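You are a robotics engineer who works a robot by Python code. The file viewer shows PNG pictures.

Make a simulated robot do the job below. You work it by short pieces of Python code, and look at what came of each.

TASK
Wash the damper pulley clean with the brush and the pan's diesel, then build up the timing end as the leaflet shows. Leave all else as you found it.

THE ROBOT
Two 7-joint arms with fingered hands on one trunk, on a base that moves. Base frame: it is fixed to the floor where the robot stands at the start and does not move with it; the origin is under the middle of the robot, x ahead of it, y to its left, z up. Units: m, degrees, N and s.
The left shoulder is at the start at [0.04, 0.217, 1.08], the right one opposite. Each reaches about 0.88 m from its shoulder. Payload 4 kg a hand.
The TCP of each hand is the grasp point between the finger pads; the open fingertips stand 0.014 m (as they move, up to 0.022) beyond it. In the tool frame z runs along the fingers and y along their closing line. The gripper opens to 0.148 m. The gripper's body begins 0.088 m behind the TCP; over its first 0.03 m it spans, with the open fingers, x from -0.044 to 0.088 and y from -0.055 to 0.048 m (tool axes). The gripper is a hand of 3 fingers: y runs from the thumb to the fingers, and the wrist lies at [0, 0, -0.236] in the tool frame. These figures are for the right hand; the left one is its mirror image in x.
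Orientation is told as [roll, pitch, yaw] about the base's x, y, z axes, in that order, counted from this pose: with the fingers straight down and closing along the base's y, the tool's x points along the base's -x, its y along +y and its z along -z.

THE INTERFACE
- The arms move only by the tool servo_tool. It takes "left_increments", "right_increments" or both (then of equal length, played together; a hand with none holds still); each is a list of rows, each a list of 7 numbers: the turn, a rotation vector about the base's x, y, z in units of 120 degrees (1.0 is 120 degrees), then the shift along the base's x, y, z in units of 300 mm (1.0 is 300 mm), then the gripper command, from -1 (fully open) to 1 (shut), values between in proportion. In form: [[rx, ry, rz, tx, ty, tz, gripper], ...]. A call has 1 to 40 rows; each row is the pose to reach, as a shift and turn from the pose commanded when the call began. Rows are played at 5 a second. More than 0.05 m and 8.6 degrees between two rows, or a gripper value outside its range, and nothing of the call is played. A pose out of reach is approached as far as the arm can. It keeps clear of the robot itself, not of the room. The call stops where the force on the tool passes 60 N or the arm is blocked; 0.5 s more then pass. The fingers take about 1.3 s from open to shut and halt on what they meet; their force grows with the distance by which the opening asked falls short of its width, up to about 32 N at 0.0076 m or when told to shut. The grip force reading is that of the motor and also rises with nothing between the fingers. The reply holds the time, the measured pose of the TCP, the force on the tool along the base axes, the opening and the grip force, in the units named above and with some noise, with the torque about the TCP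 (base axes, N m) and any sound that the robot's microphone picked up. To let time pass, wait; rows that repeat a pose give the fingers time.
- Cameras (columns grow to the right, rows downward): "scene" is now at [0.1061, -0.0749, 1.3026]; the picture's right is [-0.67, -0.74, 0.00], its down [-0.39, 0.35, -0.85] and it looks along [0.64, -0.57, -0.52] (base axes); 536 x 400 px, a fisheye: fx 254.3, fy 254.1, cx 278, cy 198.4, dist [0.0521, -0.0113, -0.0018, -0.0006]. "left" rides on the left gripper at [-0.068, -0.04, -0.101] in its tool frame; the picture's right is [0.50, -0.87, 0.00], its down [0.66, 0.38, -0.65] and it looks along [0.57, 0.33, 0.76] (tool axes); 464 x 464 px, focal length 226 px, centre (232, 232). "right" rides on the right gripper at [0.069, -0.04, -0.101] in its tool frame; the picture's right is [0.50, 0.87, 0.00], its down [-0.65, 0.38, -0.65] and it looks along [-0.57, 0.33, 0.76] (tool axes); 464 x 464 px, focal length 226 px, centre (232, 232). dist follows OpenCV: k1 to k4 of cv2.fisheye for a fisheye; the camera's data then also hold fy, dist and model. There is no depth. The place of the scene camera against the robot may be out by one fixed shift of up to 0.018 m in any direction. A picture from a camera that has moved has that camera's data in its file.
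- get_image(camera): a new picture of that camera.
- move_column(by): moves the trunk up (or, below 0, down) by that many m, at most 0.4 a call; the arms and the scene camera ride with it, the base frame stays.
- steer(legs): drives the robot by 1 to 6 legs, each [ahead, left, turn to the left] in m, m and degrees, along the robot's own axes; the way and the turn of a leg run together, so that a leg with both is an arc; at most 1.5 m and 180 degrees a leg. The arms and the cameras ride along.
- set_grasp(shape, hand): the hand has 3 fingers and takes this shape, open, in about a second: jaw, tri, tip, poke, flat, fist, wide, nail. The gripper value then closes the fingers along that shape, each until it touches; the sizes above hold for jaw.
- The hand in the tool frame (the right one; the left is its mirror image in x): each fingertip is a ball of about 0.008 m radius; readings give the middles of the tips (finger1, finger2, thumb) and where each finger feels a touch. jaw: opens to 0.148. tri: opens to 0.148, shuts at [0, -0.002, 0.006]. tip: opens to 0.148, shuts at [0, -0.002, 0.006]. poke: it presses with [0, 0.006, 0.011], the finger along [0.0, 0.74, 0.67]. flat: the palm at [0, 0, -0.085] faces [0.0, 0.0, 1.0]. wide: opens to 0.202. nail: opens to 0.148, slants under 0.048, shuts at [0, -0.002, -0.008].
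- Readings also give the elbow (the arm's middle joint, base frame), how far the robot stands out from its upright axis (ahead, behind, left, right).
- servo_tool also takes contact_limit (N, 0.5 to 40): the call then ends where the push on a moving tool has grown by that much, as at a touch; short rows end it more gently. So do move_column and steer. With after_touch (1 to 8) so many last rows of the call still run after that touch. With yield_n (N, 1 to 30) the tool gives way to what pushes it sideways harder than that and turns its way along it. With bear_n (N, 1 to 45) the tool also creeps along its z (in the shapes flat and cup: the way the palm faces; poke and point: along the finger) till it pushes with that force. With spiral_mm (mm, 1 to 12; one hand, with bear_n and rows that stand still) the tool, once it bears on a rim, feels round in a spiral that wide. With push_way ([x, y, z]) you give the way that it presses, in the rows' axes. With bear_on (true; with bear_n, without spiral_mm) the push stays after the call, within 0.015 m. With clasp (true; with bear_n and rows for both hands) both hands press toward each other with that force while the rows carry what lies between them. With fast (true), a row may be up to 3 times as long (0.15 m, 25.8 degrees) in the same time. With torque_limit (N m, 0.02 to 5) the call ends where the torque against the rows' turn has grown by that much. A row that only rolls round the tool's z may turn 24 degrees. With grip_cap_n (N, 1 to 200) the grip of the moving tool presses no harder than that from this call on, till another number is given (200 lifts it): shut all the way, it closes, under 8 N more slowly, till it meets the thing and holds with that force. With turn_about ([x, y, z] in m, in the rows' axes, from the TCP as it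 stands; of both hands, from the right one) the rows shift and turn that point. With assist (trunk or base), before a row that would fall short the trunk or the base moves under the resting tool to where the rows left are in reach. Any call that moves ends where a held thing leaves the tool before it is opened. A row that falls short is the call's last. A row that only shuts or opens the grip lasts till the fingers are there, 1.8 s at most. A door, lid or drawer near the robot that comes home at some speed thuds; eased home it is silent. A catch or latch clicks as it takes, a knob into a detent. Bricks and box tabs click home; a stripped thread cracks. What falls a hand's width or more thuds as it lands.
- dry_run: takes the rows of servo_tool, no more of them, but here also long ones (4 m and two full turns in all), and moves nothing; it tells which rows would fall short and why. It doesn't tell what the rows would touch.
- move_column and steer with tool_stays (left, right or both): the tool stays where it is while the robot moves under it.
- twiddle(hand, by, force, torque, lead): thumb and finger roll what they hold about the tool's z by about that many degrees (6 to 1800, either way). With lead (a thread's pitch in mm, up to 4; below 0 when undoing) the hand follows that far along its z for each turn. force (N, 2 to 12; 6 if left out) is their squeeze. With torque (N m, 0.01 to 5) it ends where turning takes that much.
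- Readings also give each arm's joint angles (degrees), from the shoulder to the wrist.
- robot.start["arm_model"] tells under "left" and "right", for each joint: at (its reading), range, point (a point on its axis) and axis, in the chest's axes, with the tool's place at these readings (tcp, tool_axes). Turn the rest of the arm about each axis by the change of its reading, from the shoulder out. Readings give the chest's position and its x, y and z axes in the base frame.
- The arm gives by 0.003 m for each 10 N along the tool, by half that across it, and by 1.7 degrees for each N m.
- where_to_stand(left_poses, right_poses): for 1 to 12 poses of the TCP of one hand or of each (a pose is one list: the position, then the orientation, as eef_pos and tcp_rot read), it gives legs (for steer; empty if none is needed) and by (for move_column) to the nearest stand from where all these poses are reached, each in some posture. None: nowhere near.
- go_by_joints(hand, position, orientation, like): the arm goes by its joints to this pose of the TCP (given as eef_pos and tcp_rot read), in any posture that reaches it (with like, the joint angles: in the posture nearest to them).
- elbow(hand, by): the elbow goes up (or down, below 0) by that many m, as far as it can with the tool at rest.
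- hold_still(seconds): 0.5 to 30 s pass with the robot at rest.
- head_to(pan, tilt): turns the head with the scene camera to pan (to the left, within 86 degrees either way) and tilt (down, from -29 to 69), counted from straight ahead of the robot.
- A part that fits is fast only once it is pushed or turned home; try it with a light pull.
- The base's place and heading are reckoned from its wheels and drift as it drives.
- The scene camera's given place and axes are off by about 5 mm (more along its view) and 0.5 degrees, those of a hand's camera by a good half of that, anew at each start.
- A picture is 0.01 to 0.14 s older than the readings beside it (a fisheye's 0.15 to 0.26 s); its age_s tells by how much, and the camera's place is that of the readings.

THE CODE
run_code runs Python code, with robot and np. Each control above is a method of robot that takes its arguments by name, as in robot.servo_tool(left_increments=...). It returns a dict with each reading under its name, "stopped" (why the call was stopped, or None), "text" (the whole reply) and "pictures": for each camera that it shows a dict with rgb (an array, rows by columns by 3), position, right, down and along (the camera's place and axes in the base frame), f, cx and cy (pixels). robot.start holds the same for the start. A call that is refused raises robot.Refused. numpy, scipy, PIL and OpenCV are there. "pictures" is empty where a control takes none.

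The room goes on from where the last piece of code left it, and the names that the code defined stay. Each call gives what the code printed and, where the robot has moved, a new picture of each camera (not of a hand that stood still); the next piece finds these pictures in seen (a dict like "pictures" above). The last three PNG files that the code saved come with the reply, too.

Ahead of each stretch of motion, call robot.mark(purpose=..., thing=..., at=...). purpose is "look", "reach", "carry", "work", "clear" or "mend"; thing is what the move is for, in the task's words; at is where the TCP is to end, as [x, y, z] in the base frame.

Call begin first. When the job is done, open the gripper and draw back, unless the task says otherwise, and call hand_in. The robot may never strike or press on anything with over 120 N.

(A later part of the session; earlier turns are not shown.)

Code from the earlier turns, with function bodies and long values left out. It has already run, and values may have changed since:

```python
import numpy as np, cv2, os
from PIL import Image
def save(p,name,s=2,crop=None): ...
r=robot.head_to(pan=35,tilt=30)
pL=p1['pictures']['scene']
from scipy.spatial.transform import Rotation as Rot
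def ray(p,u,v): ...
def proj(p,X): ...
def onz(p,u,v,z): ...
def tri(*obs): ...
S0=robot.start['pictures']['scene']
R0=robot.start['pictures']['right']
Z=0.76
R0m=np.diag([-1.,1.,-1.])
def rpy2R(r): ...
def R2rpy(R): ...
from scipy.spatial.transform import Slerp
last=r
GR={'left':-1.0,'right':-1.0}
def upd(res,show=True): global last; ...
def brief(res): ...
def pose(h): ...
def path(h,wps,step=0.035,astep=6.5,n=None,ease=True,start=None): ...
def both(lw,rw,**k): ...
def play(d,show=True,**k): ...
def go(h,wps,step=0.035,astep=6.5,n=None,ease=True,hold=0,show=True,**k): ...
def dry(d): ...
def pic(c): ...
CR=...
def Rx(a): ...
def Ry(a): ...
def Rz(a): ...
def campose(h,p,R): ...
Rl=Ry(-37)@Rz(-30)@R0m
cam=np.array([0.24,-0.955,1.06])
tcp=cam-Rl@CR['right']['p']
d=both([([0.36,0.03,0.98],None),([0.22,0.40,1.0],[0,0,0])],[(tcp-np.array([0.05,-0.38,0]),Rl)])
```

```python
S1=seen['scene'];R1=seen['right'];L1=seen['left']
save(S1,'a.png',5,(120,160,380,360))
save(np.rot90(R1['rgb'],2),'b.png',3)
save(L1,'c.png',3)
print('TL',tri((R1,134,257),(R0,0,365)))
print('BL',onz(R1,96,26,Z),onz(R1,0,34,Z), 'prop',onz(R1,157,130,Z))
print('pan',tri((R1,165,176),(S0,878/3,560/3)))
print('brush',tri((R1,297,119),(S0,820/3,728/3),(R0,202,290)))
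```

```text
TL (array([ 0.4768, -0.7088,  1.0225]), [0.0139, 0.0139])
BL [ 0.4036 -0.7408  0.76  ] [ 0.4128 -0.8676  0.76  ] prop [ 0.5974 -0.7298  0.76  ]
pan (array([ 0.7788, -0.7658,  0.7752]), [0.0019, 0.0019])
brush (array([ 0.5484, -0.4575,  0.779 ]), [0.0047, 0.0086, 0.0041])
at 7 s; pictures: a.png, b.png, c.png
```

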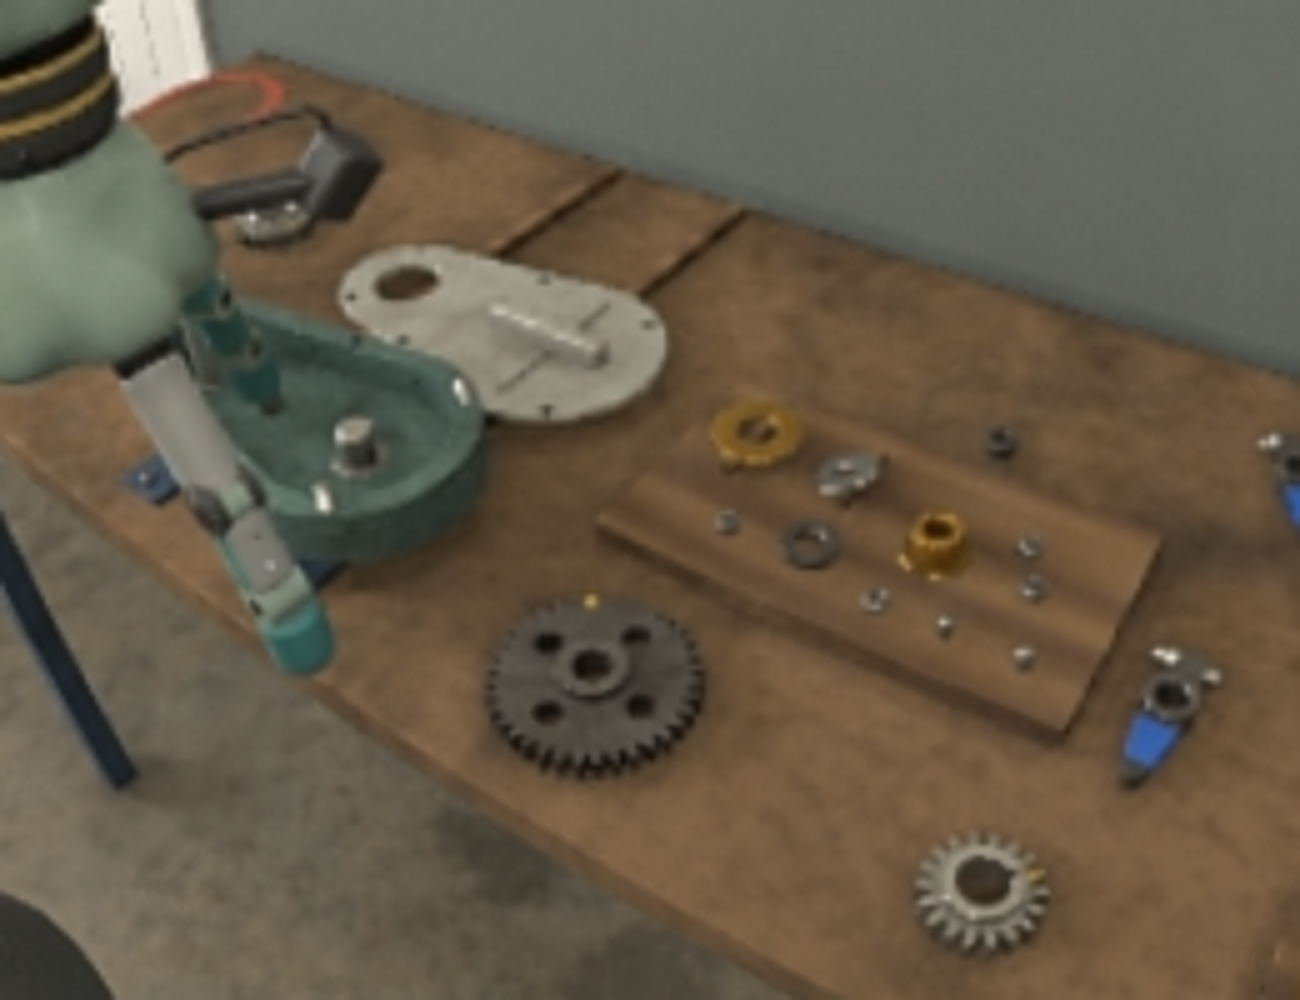

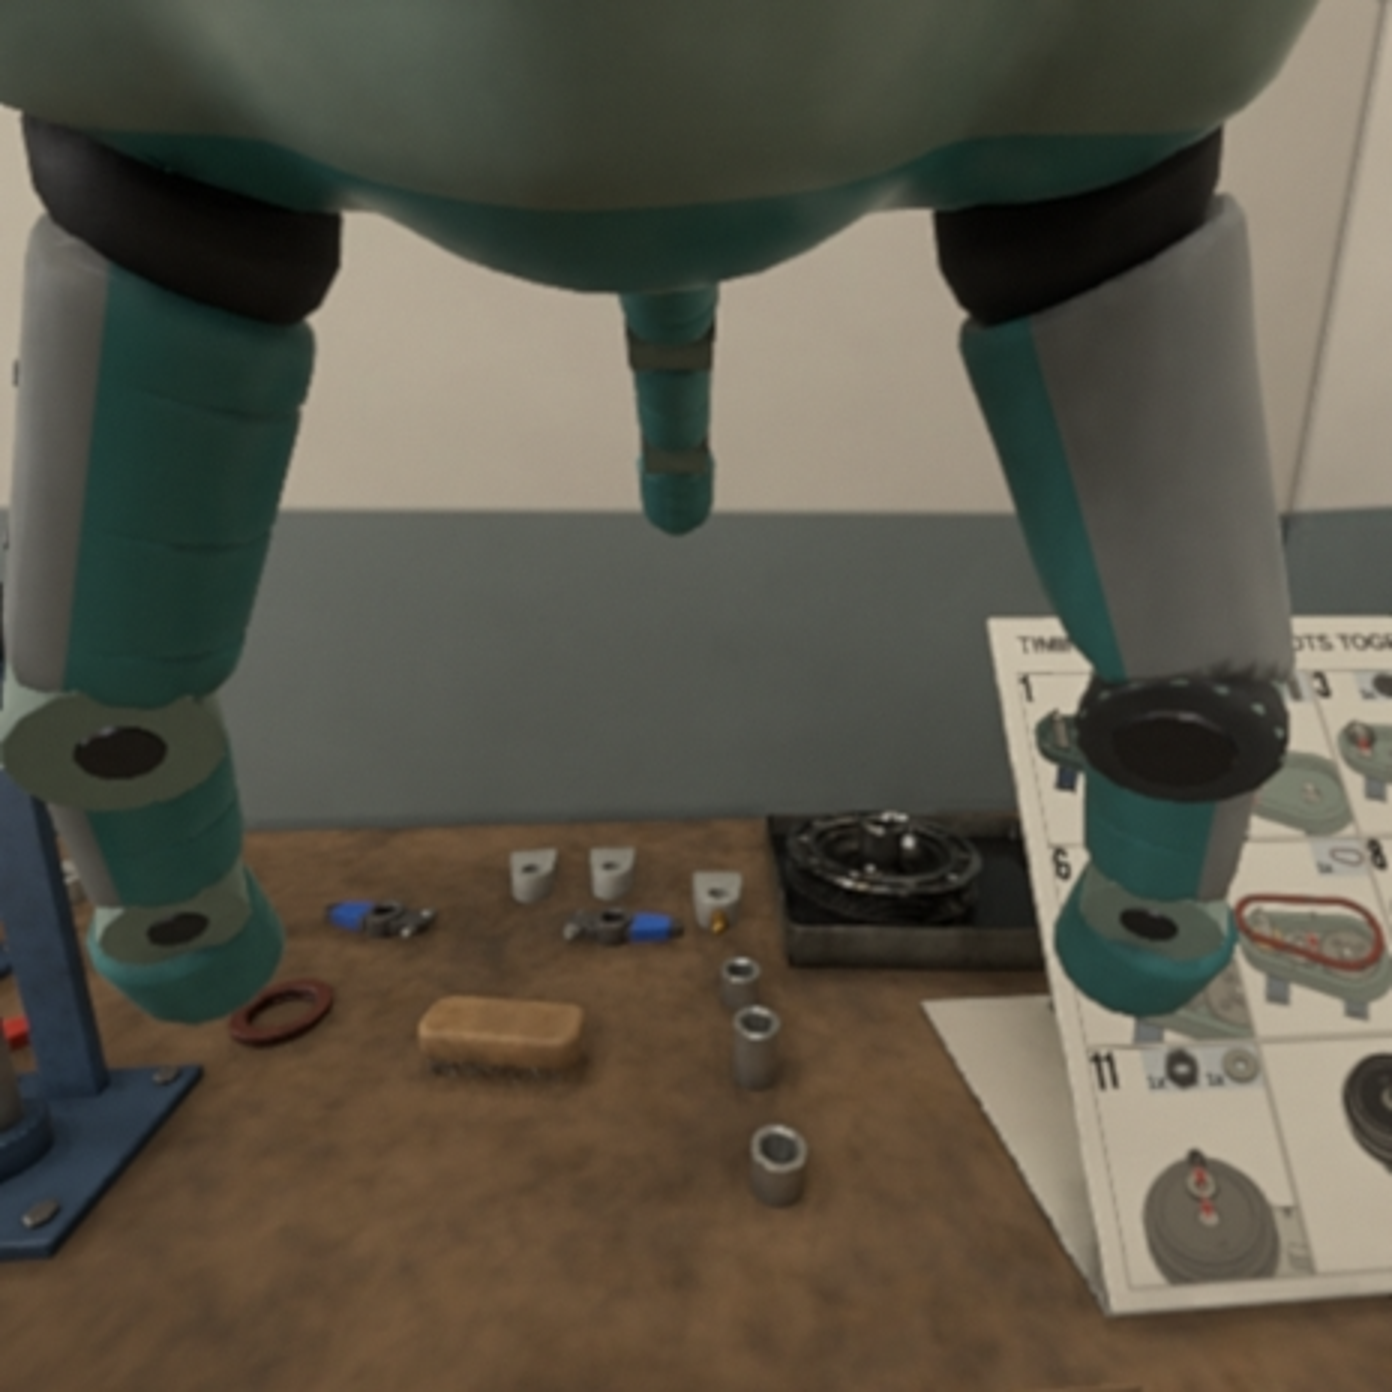

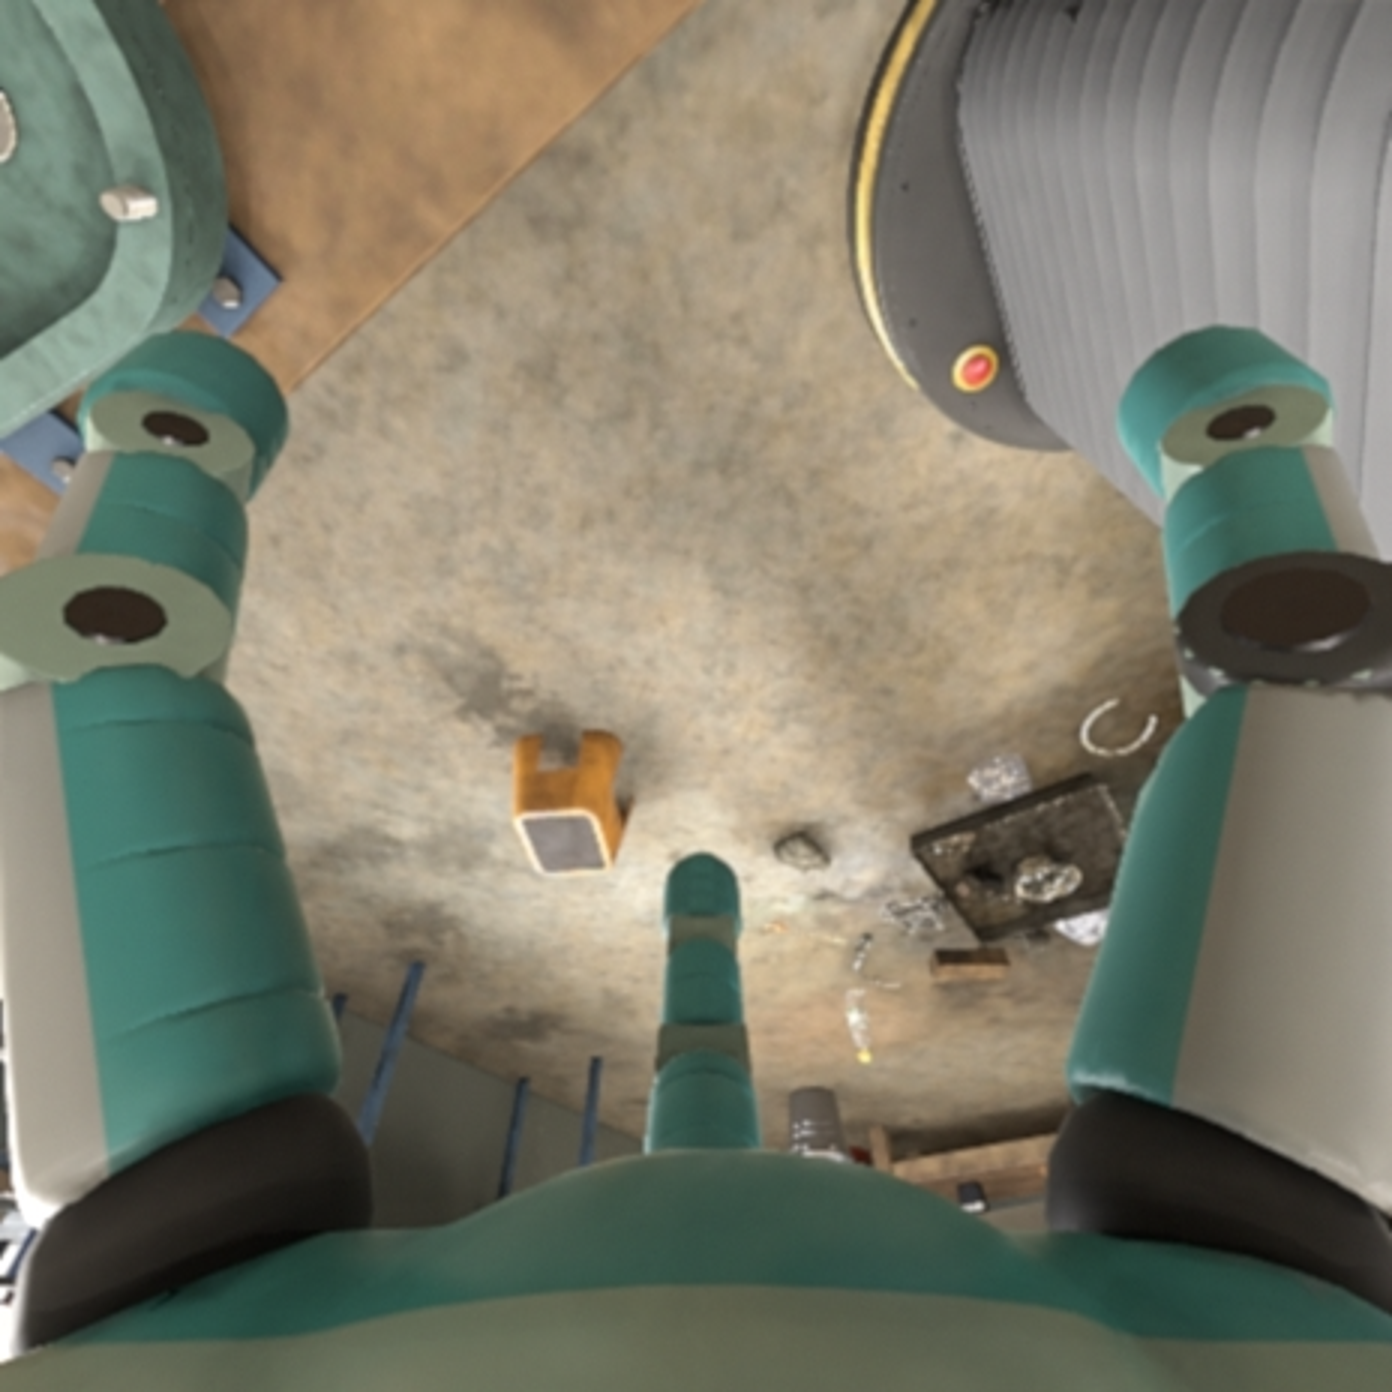

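```python
print('stool',onz(L1,189,250,0),'floor pan',onz(L1,340,285,0))
robot.mark(purpose="look", thing="leaflet", at=[0.33,-0.955,1.03])
upd(robot.steer(legs=[[0.015,-0.385,0]]))
upd(robot.head_to(pan=-25,tilt=38),False)
R2=pic('right'); S2=pic('scene')
save(np.rot90(R2['rgb'],2),'b.png',4,(50,170,414,464))
```

```text
stool [-0.5272  1.1743  0.    ] floor pan [-1.4618  0.3637  0.    ]
t 9.7 stopped: None
  left [0.2305, 0.0158, 1.0018] [-0.2, 0.0, 0.6] F [0.5, -0.6, -0.6] T [0.0, 0.0, -0.01] w 0.1478 gf 0.0 q [128.7, 90.9, -86.7, 137.8, -127.1, 159.8, -105.3] el [0.0667, 0.1939, 1.0985]
  right [0.3359, -0.9564, 1.0298] [20.2, -31.4, -35.3] F [-0.2, 0.1, -0.9] T [0.02, 0.0, -0.04] w 0.1478 gf 0.0 q [116.0, 17.4, 76.5, 115.0, 38.3, 140.9, -65.2] el [0.3617, -0.7339, 1.2367]
  | robot x, y, heading: [0.0172, -0.386, 0.8]
  | chest position: [0.0195, -0.3863, 1.0779]
at 11 s; pictures: scene, right, left, b.png
```

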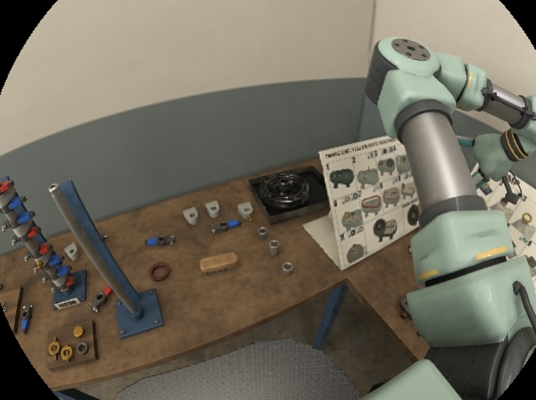

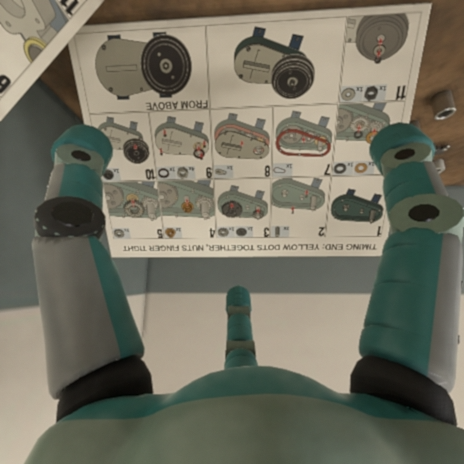

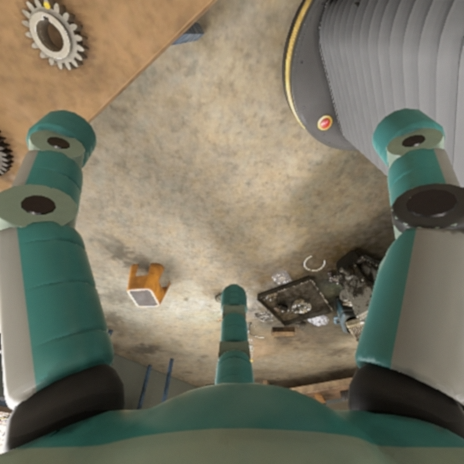

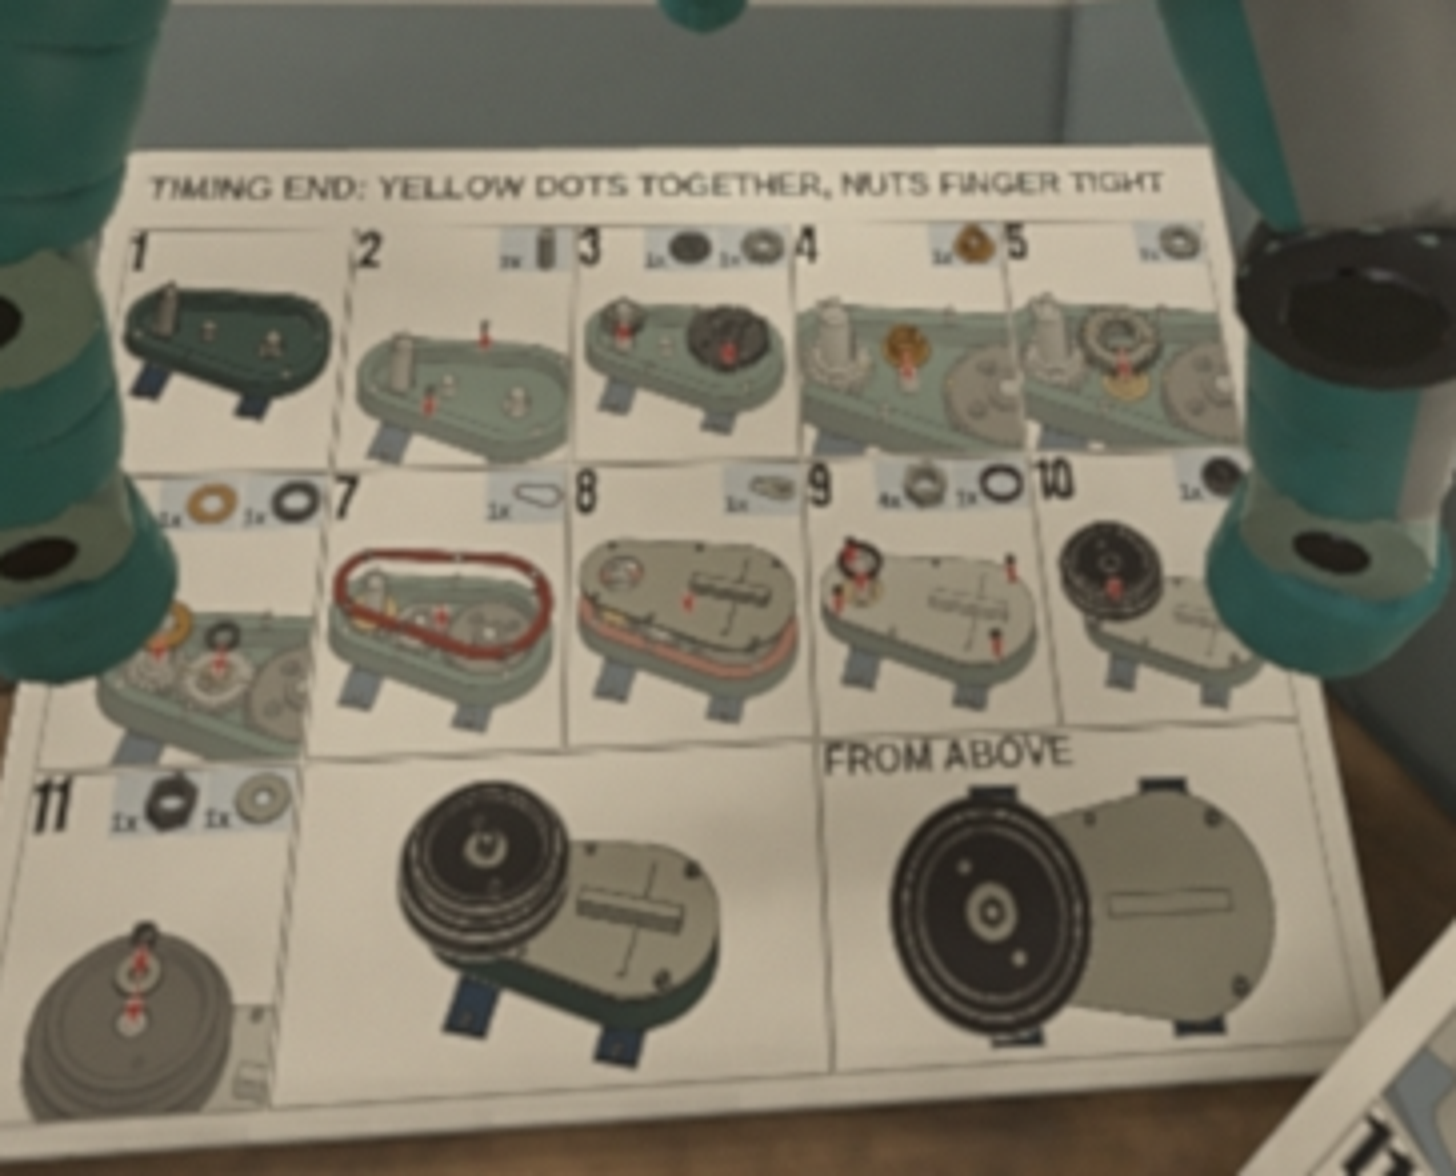

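```python
BL=tri((R2,431,3),(R1,96,26));TL=tri((R2,381.5,256),(R1,134,257));print(BL,TL)
print(onz(R2,66.5,26.5,BL[0][2]),onz(R2,113,258,TL[0][2]))
def stack(c,n=8):
    ps=[pic(c) for _ in range(n)]
    p=dict(ps[0]); p['rgb']=np.mean([q['rgb'].astype(np.float32) for q in ps],0)
    for k in ('position','right','down','along'): p[k]=np.mean([q[k] for q in ps],0)
    return p
def sharpen(a,s=1.0,k=1.2):
    a=a.astype(np.float32); return np.clip(a+k*(a-cv2.GaussianBlur(a,(0,0),s)),0,255)
def rect(p,O,U,V,w,h,res):
    """image of the plane O+u*U+v*V ; u to right (0..w), v down (0..h)"""
    uu,vv=np.meshgrid(np.arange(int(w/res))*res,np.arange(int(h/res))*res)
    X=np.array(O)+uu[...,None]*np.array(U)+vv[...,None]*np.array(V)
    m=proj(p,X).astype(np.float32)
    return cv2.remap(np.asarray(p['rgb']).astype(np.float32),m[...,0],m[...,1],cv2.INTER_CUBIC)
R2s=stack('right',8)
print(last['t'])
V=BL[0]-TL[0]; Hh=np.linalg.norm(V); V/=Hh
U=onz(R2,113,258,TL[0][2])-TL[0]; Ww=np.linalg.norm(U); U/=Ww; print(Hh,Ww,U,V)
q=dict(R2s); q['rgb']=sharpen(R2s['rgb'])
im=rect(q,TL[0],U,V,Ww,Hh,0.00025)
Image.fromarray(np.clip(im*1.2,0,255).astype(np.uint8)).save('b.png')
```

```text
(array([ 0.3993, -0.7384,  0.7636]), [0.0014, 0.0014]) (array([ 0.5478, -0.7302,  1.0253]), [0.001, 0.001])
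[ 0.426  -1.1567  0.7636] [ 0.5988 -1.1571  1.0253]
11.3
0.3010292314314196 0.4299360749185036 [ 0.1185 -0.993   0.    ] [-0.4934 -0.0274 -0.8694]
at 11 s; pictures: b.png
```

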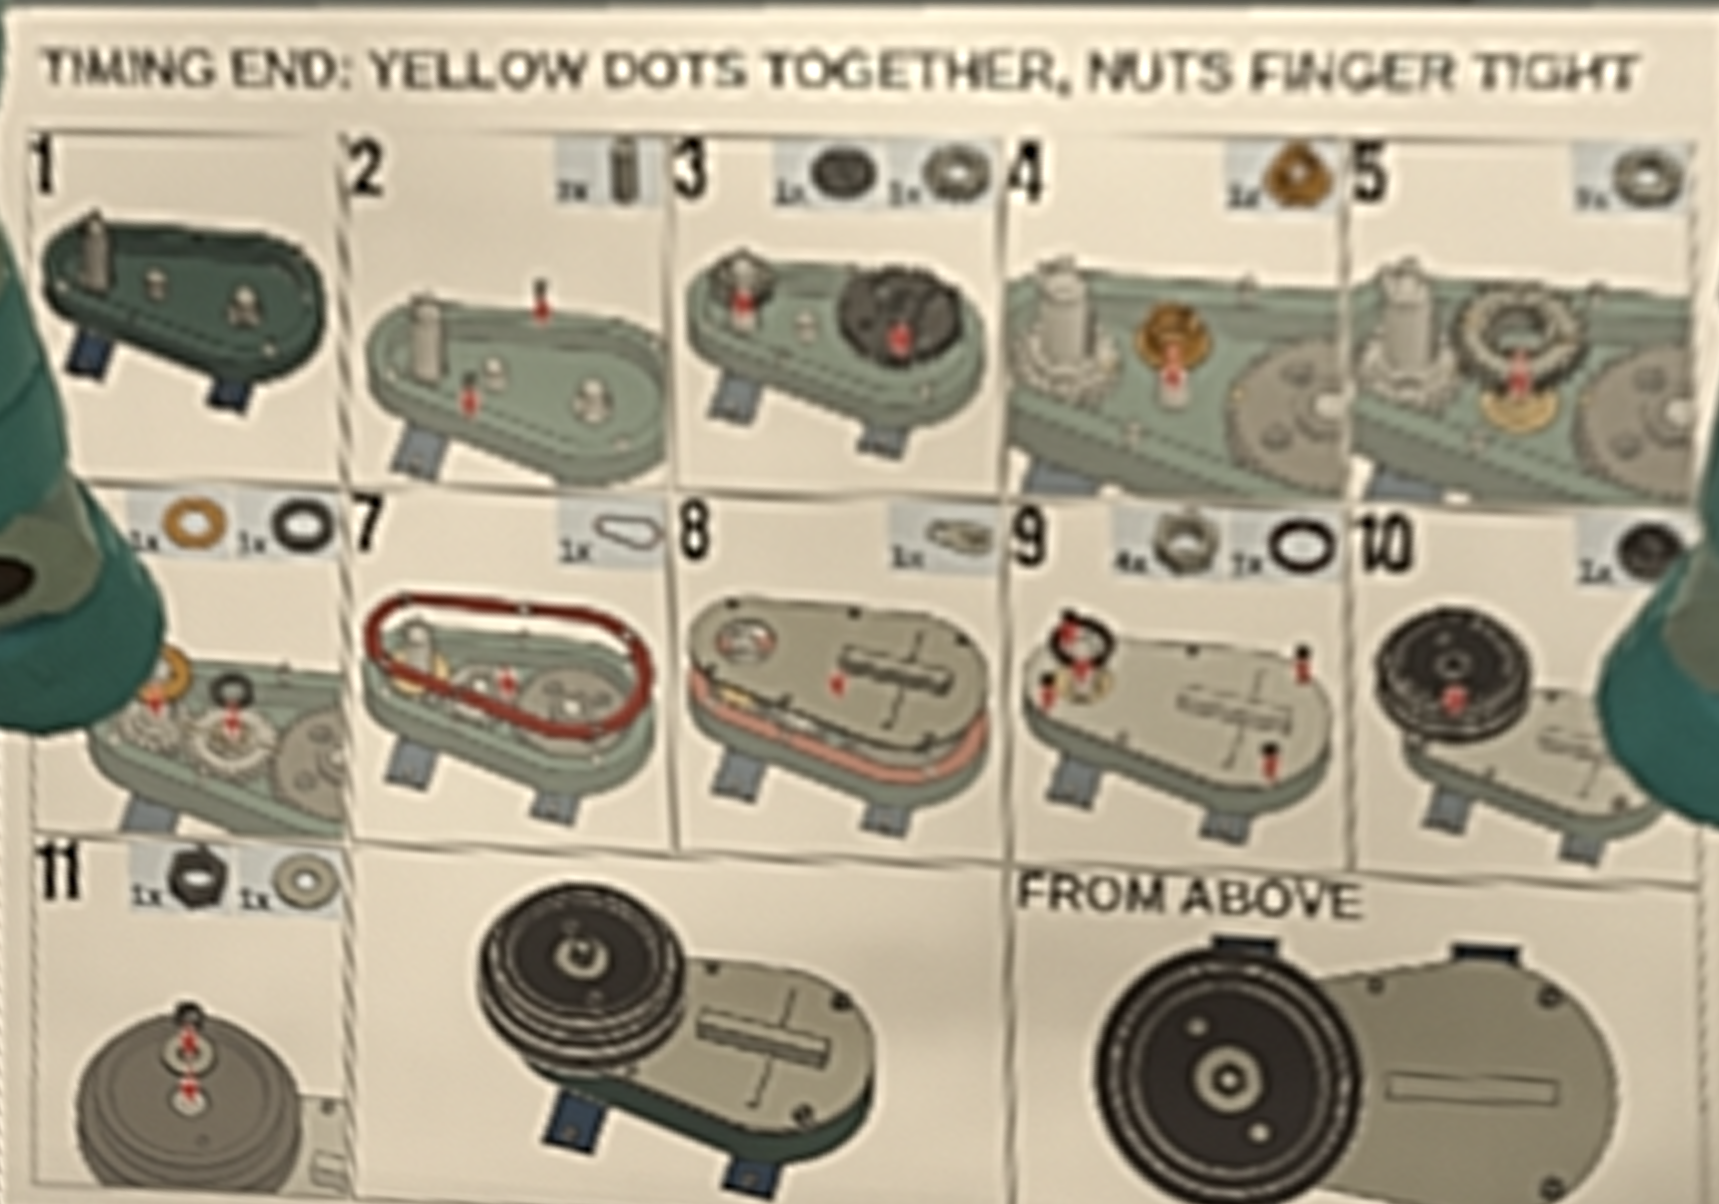

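```python
LU=np.array([0.07,-0.9975,0]);LV=np.array([-0.493,-0.035,-0.869]);LN=np.cross(LV,LU);LN/=np.linalg.norm(LN)
LO=TL[0]; print(LN)
TIPS={'right':np.array([[0.071,0.041,0.006],[-0.071,0.041,0.006],[0,-0.082,0.006]]),'left':np.array([[-0.071,0.041,0.006],[0.071,0.041,0.006],[0,-0.082,0.006]])}
def lookpose(h,R,X,px,dist):
    c=campose(h,[0,0,0],R); _,dv=ray(c,*px); cam=np.array(X)-dv*dist; return cam-R@CR[h]['p']
Rl2=Rz(4)@Ry(-44)@Rz(-30)@R0m
poses=[]
for u,v in ((0.285,0.115),(0.115,0.13)):
    X=LO+u*LU+v*LV
    t=lookpose('right',Rl2,X,(232,125),0.185)
    print(t,[(t+Rl2@k-LO)@LN for k in TIPS['right']],[(t+Rl2@k) for k in TIPS['right']]); poses.append(t)
print('oil leaflet edge',tri((R2,104,0),(S0,330+585/6,110+165/6)), [onz(R2,0,125,z) for z in (0.95,1.0,1.03)],[onz(R2,104,0,z) for z in (0.76,0.8,0.85)])
d=both(None,[(poses[0],Rl2)]);dry(d)
```

```text
[-0.8671 -0.0609  0.4944]
[ 0.4791 -1.0205  1.0019] [np.float64(0.07142161037508264), np.float64(0.03677528143374988), np.float64(0.07145559139128561)] [array([ 0.4489, -0.9514,  0.9691]), array([ 0.5421, -1.0161,  1.0545]), array([ 0.4588, -1.0931,  0.9691])]
[ 0.4599 -0.8515  0.9888] [np.float64(0.07142161037508249), np.float64(0.03677528143374978), np.float64(0.07145559139128546)] [array([ 0.4296, -0.7824,  0.956 ]), array([ 0.5228, -0.847 ,  1.0415]), array([ 0.4395, -0.9241,  0.956 ])]
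oil leaflet edge (array([ 0.2825, -0.9679,  1.0554]), [0.057, 0.057]) [array([ 0.3598, -1.1293,  0.95  ]), array([ 0.2938, -1.0527,  1.    ]), array([ 0.2541, -1.0067,  1.03  ])] [array([ 0.4013, -1.0985,  0.76  ]), array([ 0.3761, -1.0798,  0.8   ]), array([ 0.3447, -1.0563,  0.85  ])]
every row is in reach
right fingertips at the last pose, as now bent (base frame): [[0.449, -0.952, 0.969], [0.542, -1.017, 1.054], [0.459, -1.093, 0.968]]
at 11 s; pictures: scene
```

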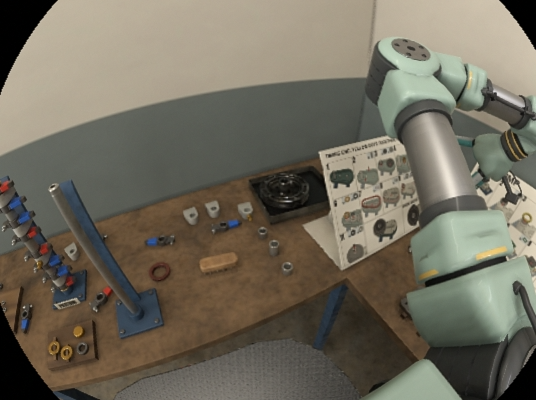

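```python
robot.mark(purpose="look", thing="leaflet", at=list(map(float,poses[0])))
go('right',[(poses[0],Rl2)],step=0.03)
R3=stack('right',8)
robot.mark(purpose="look", thing="leaflet", at=list(map(float,poses[1])))
go('right',[(poses[1],Rl2)],step=0.03)
R4=stack('right',8)
for nm,p,u0 in (('b.png',R3,0.16),('c.png',R4,0.0)):
    q=dict(p); q['rgb']=sharpen(p['rgb'],1.0,0.9)
    im=rect(q,LO+u0*LU+0.02*LV,LU,LV,0.26,0.21,0.00016)
    Image.fromarray(np.clip(im*1.1,0,255).astype(np.uint8)).save(nm)
```

```text
t 13.4 stopped: None
  left [0.2298, 0.0166, 1.0014] [-0.3, 0.0, 0.7] F [-0.4, -1.2, 0.0] T [0.05, -0.04, 0.0] w 0.1478 gf 0.1 q [128.6, 91.1, -86.7, 138.0, -126.9, 159.6, -105.1] el [0.0665, 0.1978, 1.0953]
  right [0.4795, -1.022, 1.0007] [25.8, -36.8, -34.6] F [-1.1, -0.1, 0.4] T [0.02, -0.02, 0.01] w 0.1478 gf 0.0 q [102.1, 22.2, 83.1, 87.4, 67.5, 139.4, -39.2] el [0.3795, -0.7611, 1.1536]
  | right joints allow a turn about the tool's z of: [220.0, -150.0]
  | robot x, y, heading: [0.0172, -0.3859, 0.8]
  | chest position: [0.0203, -0.3855, 1.0807]
t 16.1 stopped: None
  left [0.2295, 0.0168, 1.0009] [-0.3, 0.0, 0.7] F [-0.2, -0.1, -0.5] T [0.01, 0.03, -0.02] w 0.1478 gf 0.0 q [128.6, 91.1, -86.7, 138.0, -126.9, 159.6, -105.1] el [0.0665, 0.1978, 1.0953]
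  right [0.4599, -0.85, 0.9907] [25.6, -37.1, -34.7] F [0.0, -0.2, 0.0] T [-0.01, -0.01, -0.02] w 0.1478 gf 0.1 q [107.3, -2.9, 88.5, 124.7, 60.3, 136.1, -52.3] el [0.409, -0.6088, 1.1904]
  | right joints allow a turn about the tool's z of: [240.0, -130.0]
  | robot x, y, heading: [0.0172, -0.3859, 0.8]
  | chest position: [0.0194, -0.3847, 1.0815]
at 16 s; pictures: scene, right, b.png, c.png
```

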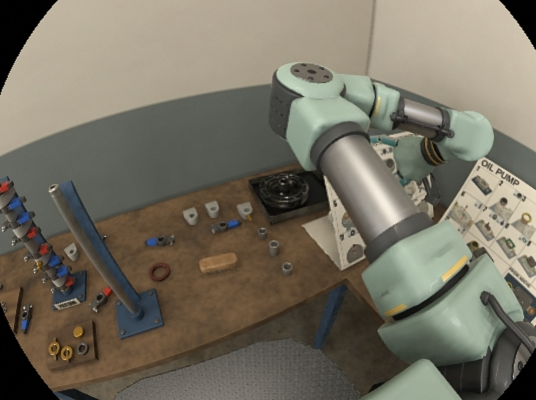

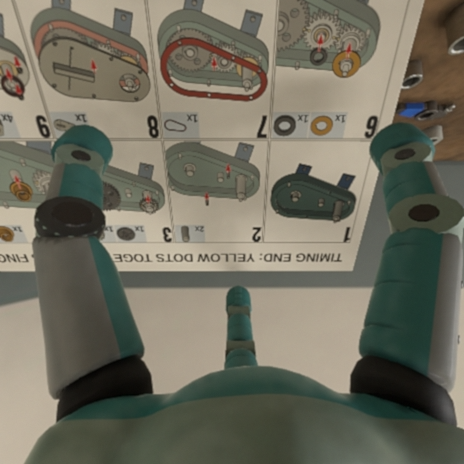

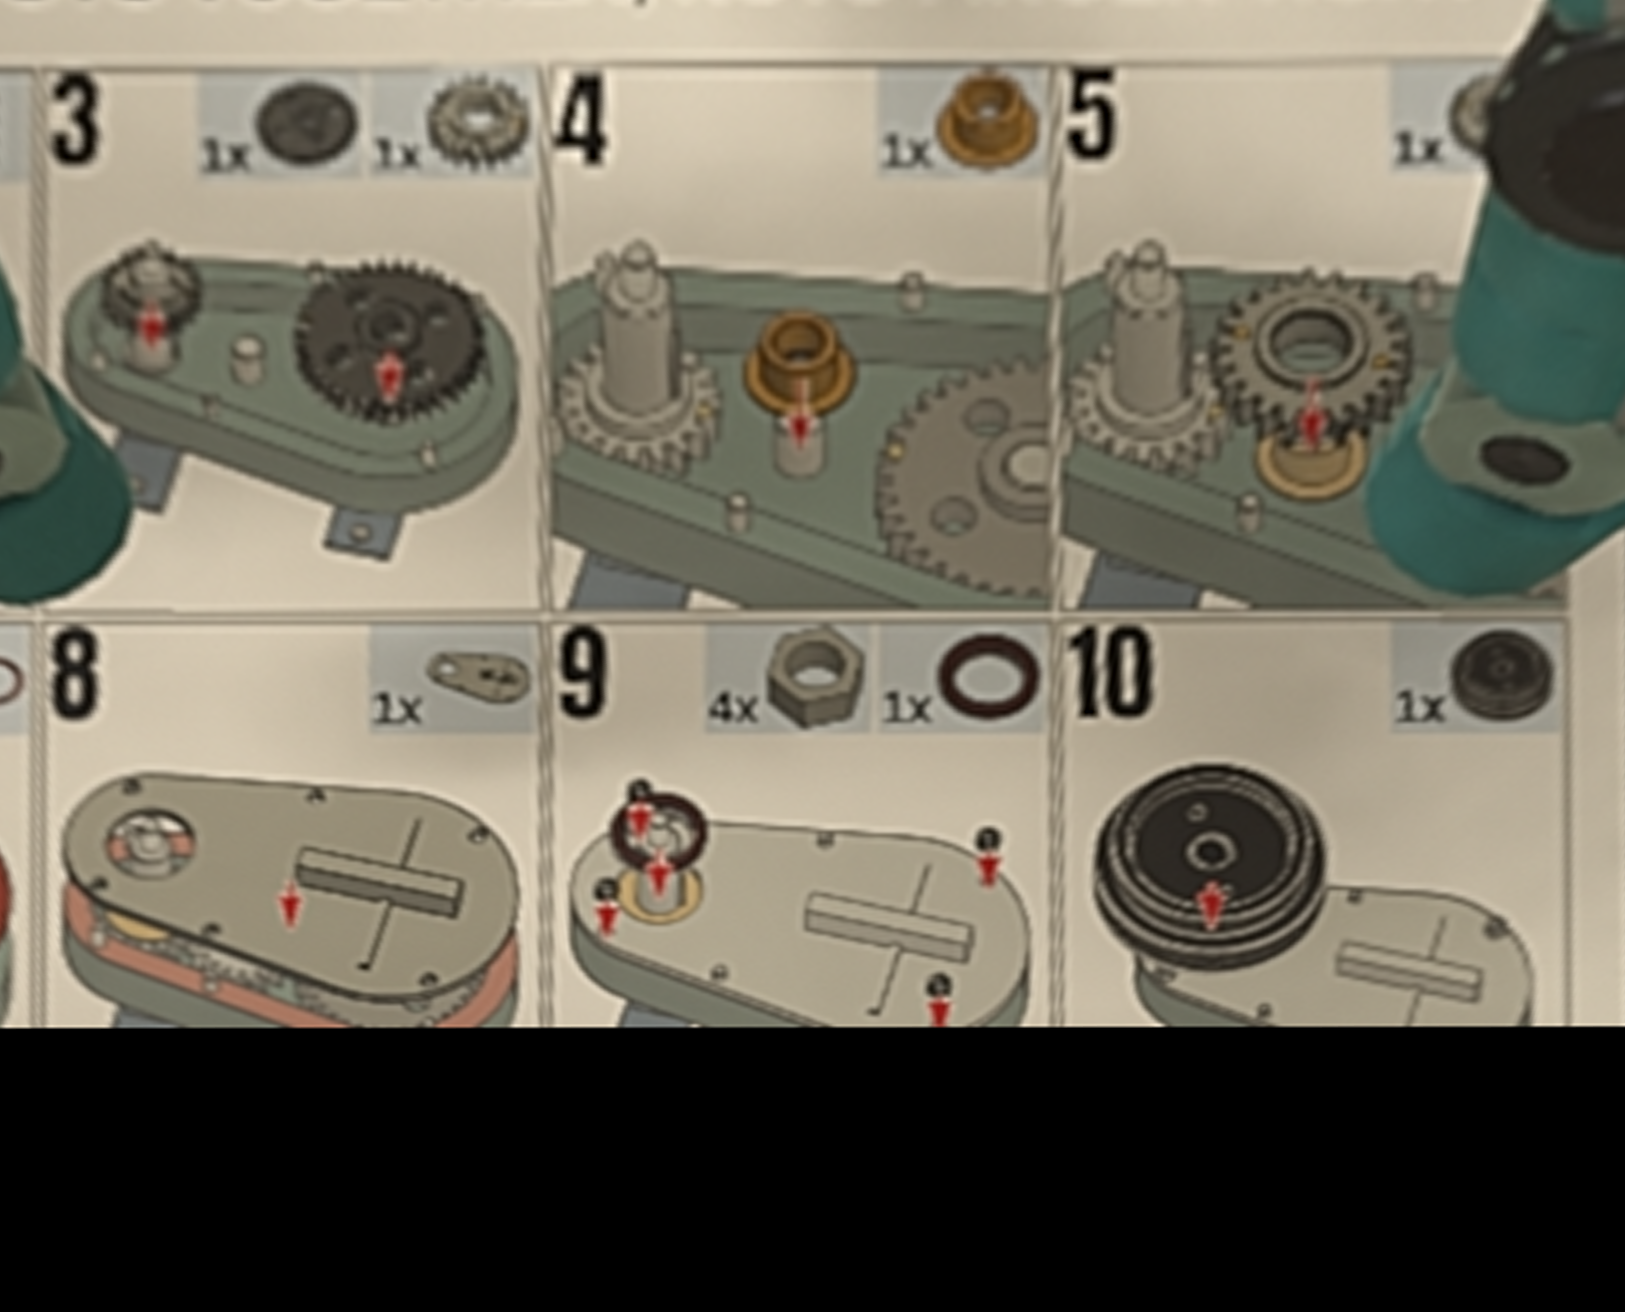

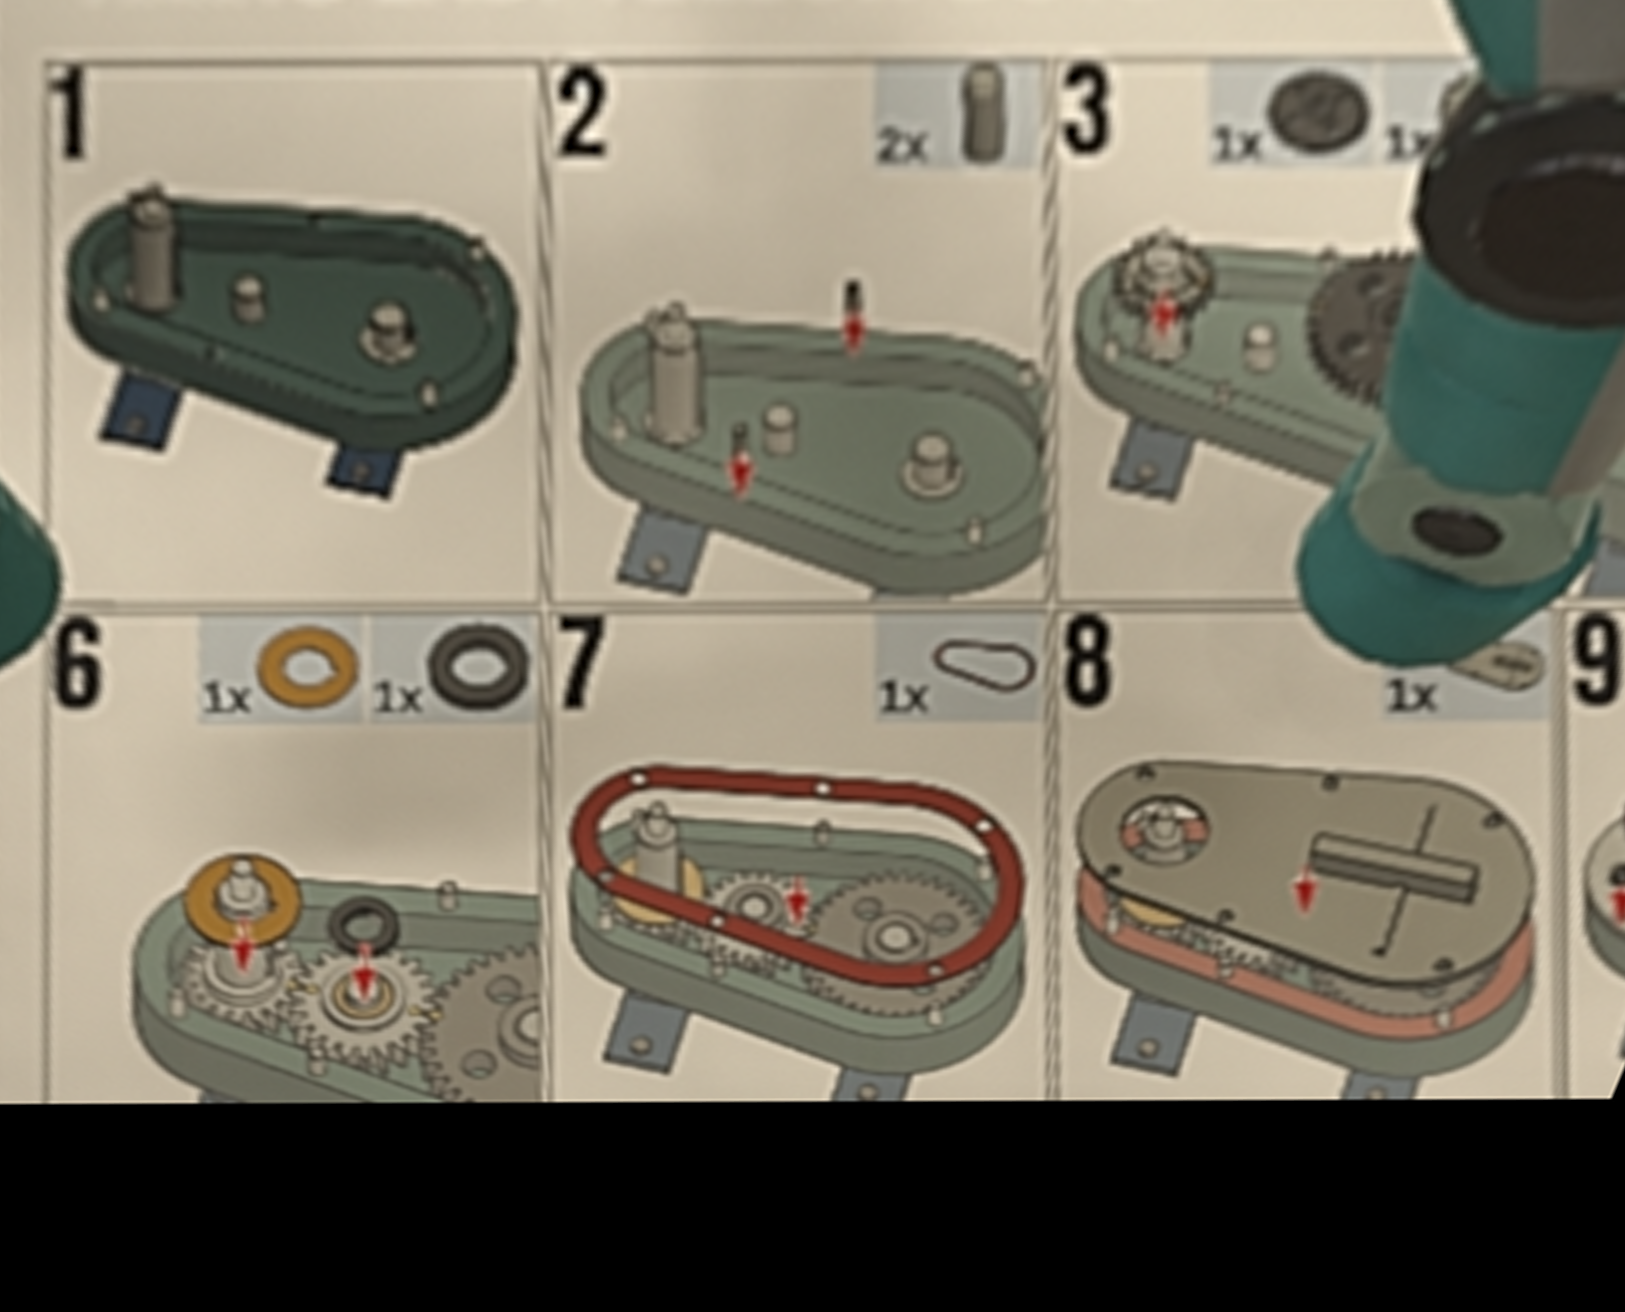

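```python
import pickle
pickle.dump(dict(R2s=R2s,R3=R3,R4=R4,S1=S1,S2=S2),open('leaf.pkl','wb'))
S3=stack('scene',6)
save(sharpen(S3['rgb']),'a.png',7,(140,160,340,300))
save(S2,'b.png',4,(80,260,440,400))
print('edge',[onz(S2,u,v,Z) for u,v in ((110,378),(250,326),(345,282))],'side',[onz(S2,u,v,Z) for u,v in ((350,284),(415,360))])
for z in (0.5,0.6,0.7,0.8):
    print(z,'plate',[onz(S2,u,v,z)[:2]-[0.017,-0.386] for u,v in ((120,392),(190,358),(275,340),(330,355),(358,385))])
L2=seen['left'] if 'left' in seen else None
for z in (0.3,0.5,0.6,0.7):
    print(z,[onz(L1,u,v,z)[:2] for u,v in ((320,30),(340,128),(385,175),(460,20),(460,170))])
```

```text
edge [array([ 0.3402, -0.1364,  0.76  ]), array([ 0.368 , -0.4679,  0.76  ]), array([ 0.3772, -0.7203,  0.76  ])] side [array([ 0.3663, -0.7282,  0.76  ]), array([ 0.128 , -0.7427,  0.76  ])]
0.5 plate [array([0.3718, 0.3626]), array([0.4265, 0.1118]), array([ 0.3893, -0.1559]), array([ 0.2698, -0.2849]), array([ 0.1456, -0.3089])]
0.6 plate [array([0.3395, 0.3115]), array([0.3873, 0.0924]), array([ 0.3548, -0.1414]), array([ 0.2505, -0.2541]), array([ 0.1419, -0.275 ])]
0.7 plate [array([0.3073, 0.2604]), array([0.3482, 0.073 ]), array([ 0.3204, -0.1269]), array([ 0.2311, -0.2233]), array([ 0.1383, -0.2412])]
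0.8 plate [array([0.275 , 0.2092]), array([0.309 , 0.0537]), array([ 0.2859, -0.1124]), array([ 0.2118, -0.1925]), array([ 0.1347, -0.2073])]
0.3 [array([0.1831, 0.1497]), array([-0.0947,  0.1607]), array([-0.3571,  0.05  ]), array([ 0.0198, -0.171 ]), array([-0.4781, -0.1995])]
0.5 [array([0.2091, 0.2022]), array([0.0003, 0.2104]), array([-0.1968,  0.1273]), array([ 0.0863, -0.0387]), array([-0.2877, -0.0602])]
0.6 [array([0.222 , 0.2285]), array([0.0479, 0.2353]), array([-0.1166,  0.1659]), array([0.1196, 0.0274]), array([-0.1925,  0.0095])]
0.7 [array([0.235 , 0.2547]), array([0.0954, 0.2602]), array([-0.0365,  0.2046]), array([0.1529, 0.0935]), array([-0.0973,  0.0792])]
at 16 s; pictures: a.png, b.png
```

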